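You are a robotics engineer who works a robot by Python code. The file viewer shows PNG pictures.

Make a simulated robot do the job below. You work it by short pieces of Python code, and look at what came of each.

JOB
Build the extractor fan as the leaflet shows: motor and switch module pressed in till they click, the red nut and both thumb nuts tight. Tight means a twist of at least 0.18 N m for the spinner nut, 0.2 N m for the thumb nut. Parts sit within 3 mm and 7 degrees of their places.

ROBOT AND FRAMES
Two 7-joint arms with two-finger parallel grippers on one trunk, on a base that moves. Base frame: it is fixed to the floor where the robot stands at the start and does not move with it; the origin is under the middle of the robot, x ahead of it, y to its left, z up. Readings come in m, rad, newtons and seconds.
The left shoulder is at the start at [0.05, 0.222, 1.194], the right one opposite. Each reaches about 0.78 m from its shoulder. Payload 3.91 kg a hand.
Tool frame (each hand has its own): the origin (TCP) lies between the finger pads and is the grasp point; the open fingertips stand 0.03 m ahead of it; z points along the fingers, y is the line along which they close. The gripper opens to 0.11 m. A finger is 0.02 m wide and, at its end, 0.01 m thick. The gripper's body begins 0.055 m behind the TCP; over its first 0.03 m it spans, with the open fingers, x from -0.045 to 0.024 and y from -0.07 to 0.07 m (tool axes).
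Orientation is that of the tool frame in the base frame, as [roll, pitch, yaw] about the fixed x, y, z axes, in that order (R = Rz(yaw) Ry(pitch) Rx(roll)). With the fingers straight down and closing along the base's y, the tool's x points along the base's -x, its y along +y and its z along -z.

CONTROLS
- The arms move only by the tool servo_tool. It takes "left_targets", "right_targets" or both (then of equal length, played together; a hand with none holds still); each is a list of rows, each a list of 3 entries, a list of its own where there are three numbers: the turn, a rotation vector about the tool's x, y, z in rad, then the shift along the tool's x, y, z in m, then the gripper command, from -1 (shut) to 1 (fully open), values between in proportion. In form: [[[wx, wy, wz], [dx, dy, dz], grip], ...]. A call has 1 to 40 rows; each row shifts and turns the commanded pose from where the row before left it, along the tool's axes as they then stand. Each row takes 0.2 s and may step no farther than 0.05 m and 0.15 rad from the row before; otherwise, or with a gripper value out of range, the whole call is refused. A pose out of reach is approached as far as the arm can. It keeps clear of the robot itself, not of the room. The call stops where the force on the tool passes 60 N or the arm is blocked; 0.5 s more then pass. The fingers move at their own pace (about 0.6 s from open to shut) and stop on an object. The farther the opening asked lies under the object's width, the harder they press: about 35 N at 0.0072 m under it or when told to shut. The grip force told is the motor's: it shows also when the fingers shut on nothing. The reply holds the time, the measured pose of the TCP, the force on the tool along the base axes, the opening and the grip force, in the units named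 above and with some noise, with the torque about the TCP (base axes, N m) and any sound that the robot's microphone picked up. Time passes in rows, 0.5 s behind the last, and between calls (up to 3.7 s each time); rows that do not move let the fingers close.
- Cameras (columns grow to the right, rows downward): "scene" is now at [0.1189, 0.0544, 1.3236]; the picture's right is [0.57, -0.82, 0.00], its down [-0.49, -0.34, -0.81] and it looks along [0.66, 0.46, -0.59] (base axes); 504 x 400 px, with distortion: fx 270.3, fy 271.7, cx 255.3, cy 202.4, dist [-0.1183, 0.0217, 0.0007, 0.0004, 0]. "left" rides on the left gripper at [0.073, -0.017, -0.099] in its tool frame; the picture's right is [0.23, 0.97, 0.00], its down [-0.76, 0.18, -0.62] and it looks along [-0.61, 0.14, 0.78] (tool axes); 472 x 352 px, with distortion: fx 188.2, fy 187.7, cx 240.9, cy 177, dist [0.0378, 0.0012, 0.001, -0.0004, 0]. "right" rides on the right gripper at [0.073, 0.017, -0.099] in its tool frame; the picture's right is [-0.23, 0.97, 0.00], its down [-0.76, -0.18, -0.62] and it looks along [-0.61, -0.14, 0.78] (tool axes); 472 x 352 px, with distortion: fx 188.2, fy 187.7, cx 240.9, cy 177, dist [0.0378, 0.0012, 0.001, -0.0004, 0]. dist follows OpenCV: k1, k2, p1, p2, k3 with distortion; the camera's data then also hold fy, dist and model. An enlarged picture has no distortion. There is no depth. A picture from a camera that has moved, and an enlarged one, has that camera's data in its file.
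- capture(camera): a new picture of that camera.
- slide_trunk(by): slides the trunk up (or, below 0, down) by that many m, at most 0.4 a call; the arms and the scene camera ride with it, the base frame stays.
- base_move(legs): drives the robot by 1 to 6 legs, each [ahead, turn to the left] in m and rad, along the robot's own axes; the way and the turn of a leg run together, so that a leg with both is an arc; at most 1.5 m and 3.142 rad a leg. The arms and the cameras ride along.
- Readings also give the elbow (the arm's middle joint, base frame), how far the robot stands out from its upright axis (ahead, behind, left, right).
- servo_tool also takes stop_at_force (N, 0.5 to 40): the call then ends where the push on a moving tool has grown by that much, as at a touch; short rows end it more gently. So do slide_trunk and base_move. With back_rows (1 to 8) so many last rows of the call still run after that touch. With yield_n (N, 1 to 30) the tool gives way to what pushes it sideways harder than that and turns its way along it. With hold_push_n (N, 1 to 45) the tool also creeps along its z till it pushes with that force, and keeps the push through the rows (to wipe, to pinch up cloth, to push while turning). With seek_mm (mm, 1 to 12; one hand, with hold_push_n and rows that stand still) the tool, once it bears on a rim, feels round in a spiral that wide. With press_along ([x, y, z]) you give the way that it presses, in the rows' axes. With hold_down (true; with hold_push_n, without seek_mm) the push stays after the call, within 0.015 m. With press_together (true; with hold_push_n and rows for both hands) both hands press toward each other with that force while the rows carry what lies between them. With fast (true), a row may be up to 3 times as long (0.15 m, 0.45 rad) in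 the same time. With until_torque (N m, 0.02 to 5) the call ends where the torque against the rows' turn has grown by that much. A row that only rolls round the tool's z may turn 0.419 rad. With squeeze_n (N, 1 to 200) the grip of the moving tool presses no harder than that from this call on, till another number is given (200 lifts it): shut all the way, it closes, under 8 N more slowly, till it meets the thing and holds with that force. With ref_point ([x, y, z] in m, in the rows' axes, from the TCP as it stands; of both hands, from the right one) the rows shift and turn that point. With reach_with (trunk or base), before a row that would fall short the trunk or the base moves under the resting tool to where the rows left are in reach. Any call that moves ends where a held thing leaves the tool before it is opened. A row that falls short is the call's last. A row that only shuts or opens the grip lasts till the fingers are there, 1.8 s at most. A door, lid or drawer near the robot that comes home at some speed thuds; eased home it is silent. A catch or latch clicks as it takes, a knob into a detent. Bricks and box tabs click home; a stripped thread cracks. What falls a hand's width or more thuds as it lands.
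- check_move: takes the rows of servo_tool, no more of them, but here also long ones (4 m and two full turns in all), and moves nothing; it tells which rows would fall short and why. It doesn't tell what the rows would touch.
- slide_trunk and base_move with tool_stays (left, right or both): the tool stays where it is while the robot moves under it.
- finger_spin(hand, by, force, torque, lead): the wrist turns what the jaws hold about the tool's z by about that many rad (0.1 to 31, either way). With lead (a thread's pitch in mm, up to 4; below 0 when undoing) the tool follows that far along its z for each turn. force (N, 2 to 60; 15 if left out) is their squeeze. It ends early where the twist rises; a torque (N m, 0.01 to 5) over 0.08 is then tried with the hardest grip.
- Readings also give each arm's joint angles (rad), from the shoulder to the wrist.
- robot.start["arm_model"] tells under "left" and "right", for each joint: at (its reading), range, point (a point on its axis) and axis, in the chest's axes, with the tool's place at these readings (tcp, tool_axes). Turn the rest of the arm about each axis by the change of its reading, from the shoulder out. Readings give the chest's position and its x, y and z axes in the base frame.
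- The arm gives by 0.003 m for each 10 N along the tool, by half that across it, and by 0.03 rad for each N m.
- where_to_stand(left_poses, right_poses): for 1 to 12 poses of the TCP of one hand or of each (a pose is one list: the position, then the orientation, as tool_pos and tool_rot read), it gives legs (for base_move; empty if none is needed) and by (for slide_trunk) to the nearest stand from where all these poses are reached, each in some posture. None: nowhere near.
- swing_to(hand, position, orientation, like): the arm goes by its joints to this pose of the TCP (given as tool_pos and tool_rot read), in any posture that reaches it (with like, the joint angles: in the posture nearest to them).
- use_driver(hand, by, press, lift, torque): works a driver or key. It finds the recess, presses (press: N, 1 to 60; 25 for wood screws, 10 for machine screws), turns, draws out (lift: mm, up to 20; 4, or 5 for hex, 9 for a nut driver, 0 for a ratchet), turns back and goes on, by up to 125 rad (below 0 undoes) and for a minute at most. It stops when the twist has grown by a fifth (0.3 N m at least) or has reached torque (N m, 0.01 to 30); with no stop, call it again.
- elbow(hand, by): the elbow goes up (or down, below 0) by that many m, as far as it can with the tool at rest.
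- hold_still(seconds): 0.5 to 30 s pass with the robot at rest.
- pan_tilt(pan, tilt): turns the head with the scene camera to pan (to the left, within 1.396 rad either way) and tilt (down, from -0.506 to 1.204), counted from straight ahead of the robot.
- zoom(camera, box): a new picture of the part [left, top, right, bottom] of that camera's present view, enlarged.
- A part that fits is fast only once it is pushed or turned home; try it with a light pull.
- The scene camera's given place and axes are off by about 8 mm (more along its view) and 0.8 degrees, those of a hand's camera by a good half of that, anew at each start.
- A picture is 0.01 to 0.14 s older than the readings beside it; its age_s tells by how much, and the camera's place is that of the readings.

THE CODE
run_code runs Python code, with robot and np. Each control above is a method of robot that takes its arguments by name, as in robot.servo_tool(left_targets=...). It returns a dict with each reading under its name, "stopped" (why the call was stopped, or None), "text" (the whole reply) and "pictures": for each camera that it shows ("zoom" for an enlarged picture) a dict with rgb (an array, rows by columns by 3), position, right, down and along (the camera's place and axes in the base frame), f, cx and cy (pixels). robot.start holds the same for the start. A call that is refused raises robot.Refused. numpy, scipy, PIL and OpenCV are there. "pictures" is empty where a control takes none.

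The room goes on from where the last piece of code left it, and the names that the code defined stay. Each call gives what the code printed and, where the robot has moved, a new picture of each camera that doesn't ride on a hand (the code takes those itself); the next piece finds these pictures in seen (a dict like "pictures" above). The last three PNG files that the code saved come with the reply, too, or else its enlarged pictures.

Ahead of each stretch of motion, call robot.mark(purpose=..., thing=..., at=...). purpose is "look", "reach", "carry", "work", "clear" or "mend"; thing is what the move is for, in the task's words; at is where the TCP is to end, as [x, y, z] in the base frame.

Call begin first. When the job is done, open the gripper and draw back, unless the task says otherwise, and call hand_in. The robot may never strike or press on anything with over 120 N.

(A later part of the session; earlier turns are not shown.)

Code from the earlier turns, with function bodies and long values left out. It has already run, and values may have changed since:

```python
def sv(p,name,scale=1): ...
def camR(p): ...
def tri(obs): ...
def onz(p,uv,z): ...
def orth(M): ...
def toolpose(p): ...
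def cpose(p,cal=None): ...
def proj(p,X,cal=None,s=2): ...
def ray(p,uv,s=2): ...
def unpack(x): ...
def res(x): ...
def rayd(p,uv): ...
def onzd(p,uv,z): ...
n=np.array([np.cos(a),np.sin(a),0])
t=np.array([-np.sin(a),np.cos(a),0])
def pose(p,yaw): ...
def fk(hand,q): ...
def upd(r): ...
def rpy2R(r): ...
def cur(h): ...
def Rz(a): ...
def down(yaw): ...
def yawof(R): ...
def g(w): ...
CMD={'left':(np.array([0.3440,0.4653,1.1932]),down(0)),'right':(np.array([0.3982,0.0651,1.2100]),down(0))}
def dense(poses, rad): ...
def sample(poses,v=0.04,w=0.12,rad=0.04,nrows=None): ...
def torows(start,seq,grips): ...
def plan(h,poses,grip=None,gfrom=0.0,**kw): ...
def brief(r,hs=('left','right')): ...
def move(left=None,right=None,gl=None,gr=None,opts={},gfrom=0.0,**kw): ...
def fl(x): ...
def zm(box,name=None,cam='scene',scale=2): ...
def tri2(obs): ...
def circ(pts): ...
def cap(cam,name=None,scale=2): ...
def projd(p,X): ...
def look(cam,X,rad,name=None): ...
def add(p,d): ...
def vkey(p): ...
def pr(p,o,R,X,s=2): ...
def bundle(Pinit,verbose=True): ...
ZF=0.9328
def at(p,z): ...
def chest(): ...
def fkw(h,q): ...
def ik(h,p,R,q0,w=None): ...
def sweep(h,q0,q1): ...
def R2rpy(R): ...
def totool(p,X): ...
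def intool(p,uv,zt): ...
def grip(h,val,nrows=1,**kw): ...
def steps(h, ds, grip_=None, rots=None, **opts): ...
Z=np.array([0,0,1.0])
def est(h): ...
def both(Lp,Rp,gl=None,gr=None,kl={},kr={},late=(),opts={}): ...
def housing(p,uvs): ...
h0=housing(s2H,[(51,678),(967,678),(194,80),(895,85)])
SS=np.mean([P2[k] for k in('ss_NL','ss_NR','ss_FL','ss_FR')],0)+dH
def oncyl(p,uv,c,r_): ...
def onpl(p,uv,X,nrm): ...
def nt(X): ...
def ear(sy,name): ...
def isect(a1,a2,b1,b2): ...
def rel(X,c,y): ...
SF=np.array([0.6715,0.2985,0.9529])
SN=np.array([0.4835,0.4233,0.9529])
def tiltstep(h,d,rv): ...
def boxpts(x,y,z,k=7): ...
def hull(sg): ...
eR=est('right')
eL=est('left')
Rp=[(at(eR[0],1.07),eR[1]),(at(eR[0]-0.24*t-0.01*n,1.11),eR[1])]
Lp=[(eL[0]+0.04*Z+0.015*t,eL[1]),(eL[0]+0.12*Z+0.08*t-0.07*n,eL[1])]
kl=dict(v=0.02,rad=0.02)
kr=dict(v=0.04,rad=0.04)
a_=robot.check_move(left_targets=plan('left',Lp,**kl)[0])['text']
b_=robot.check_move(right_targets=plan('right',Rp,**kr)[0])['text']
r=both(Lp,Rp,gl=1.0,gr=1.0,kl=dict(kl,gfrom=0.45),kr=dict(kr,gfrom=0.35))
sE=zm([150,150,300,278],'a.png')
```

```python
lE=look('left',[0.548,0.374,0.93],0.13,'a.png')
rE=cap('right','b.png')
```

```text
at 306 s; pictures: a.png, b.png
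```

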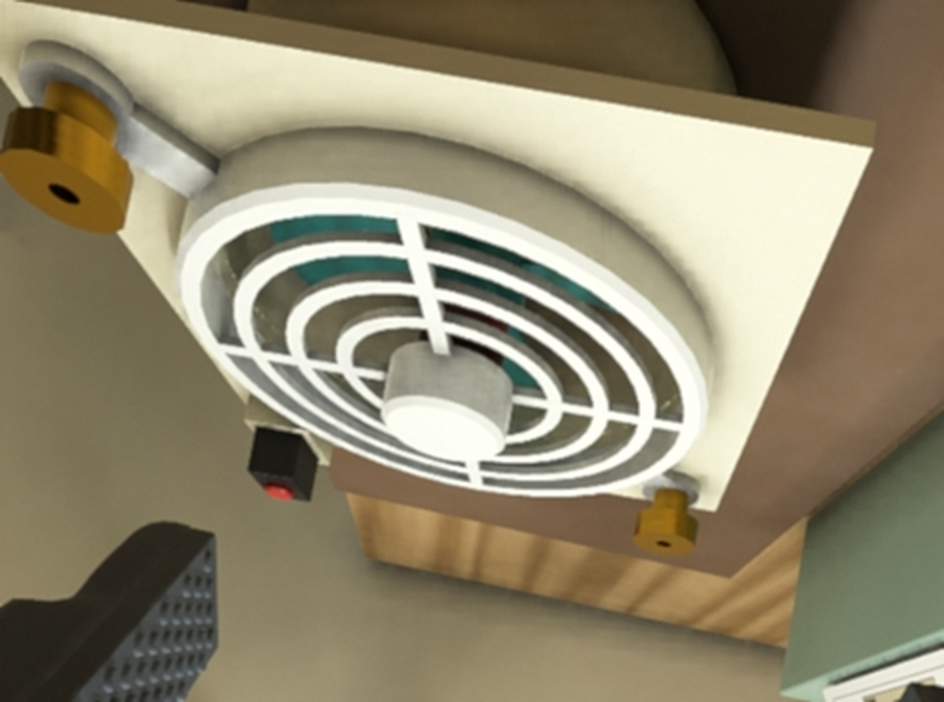

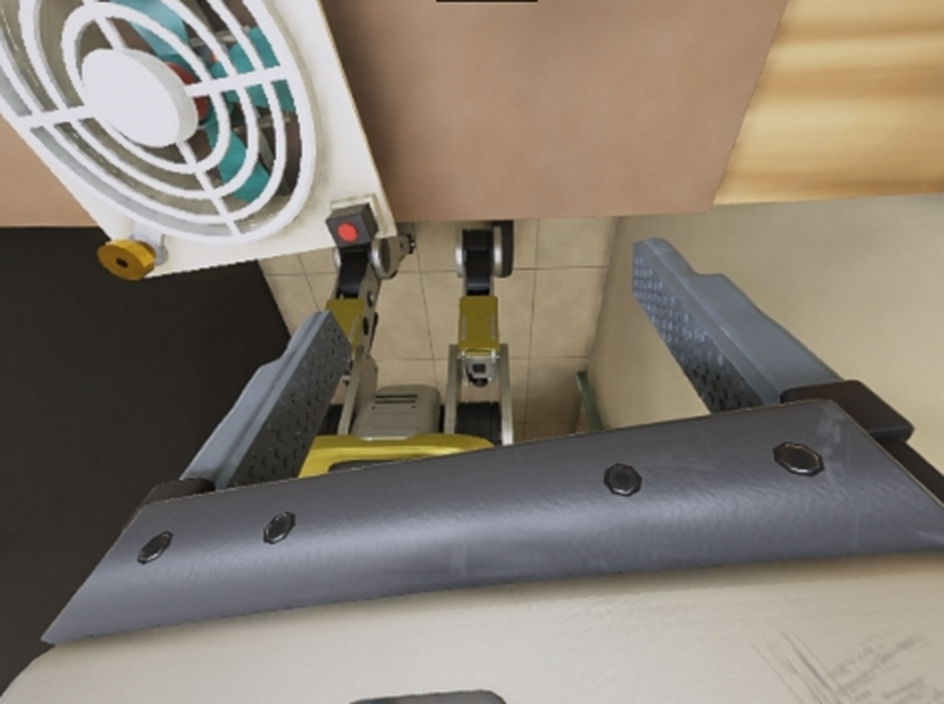

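```python
cor=[(111,733),(935,624),(155,152),(781,92)]
hc,hy=housing(sE,cor);print(hc,np.degrees(hy),'shift',np.linalg.norm((hc-h0[0])[:2]),'turn',np.degrees(hy-h0[1]),'n',hc@n)
print([rel(onz(sE,uv,ZF),hc,hy) for uv in cor])
for k,o in {'nutN':[(sE,(181,588)),(lE,(63,194))],'nutF':[(sE,(732,79)),(lE,(664,543))],'btn':[(sE,(853,497)),(lE,(278,493))],'knob':[(sE,(492,290)),(lE,(445,433))],'FL':[(sE,(155,152)),(lE,(873,150))],'FR':[(sE,(781,92)),(lE,(716,512))]}.items():
    X,e=tri(o);print(k,rel(X,hc,hy),round(X[2],4),e)
```

```text
[0.5401 0.3707 0.9328] 19.73100159991716 shift 0.03792745702322682 turn 8.492607383034102 n 0.6018690316478229
[array([-100.55,  100.58]), array([-101.  , -100.54]), array([100.51, 100.7 ]), array([ 101.04, -100.75])]
nutN [-80.55  78.94] 0.9608 [np.float64(0.4), np.float64(0.4)]
nutF [ 78.6 -79.4] 0.9605 [np.float64(0.2), np.float64(0.2)]
btn [-82.98 -80.31] 0.9673 [np.float64(0.1), np.float64(0.1)]
knob [-1.38 -0.13] 0.9655 [np.float64(0.8), np.float64(0.8)]
FL [99.25 99.96] 0.9348 [np.float64(0.7), np.float64(0.7)]
FR [  99.65 -100.45] 0.9348 [np.float64(0.6), np.float64(0.6)]
at 306 s; pictures: none, as the robot has not moved
```

Request:
hand_in()

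```text
Handed in.
```

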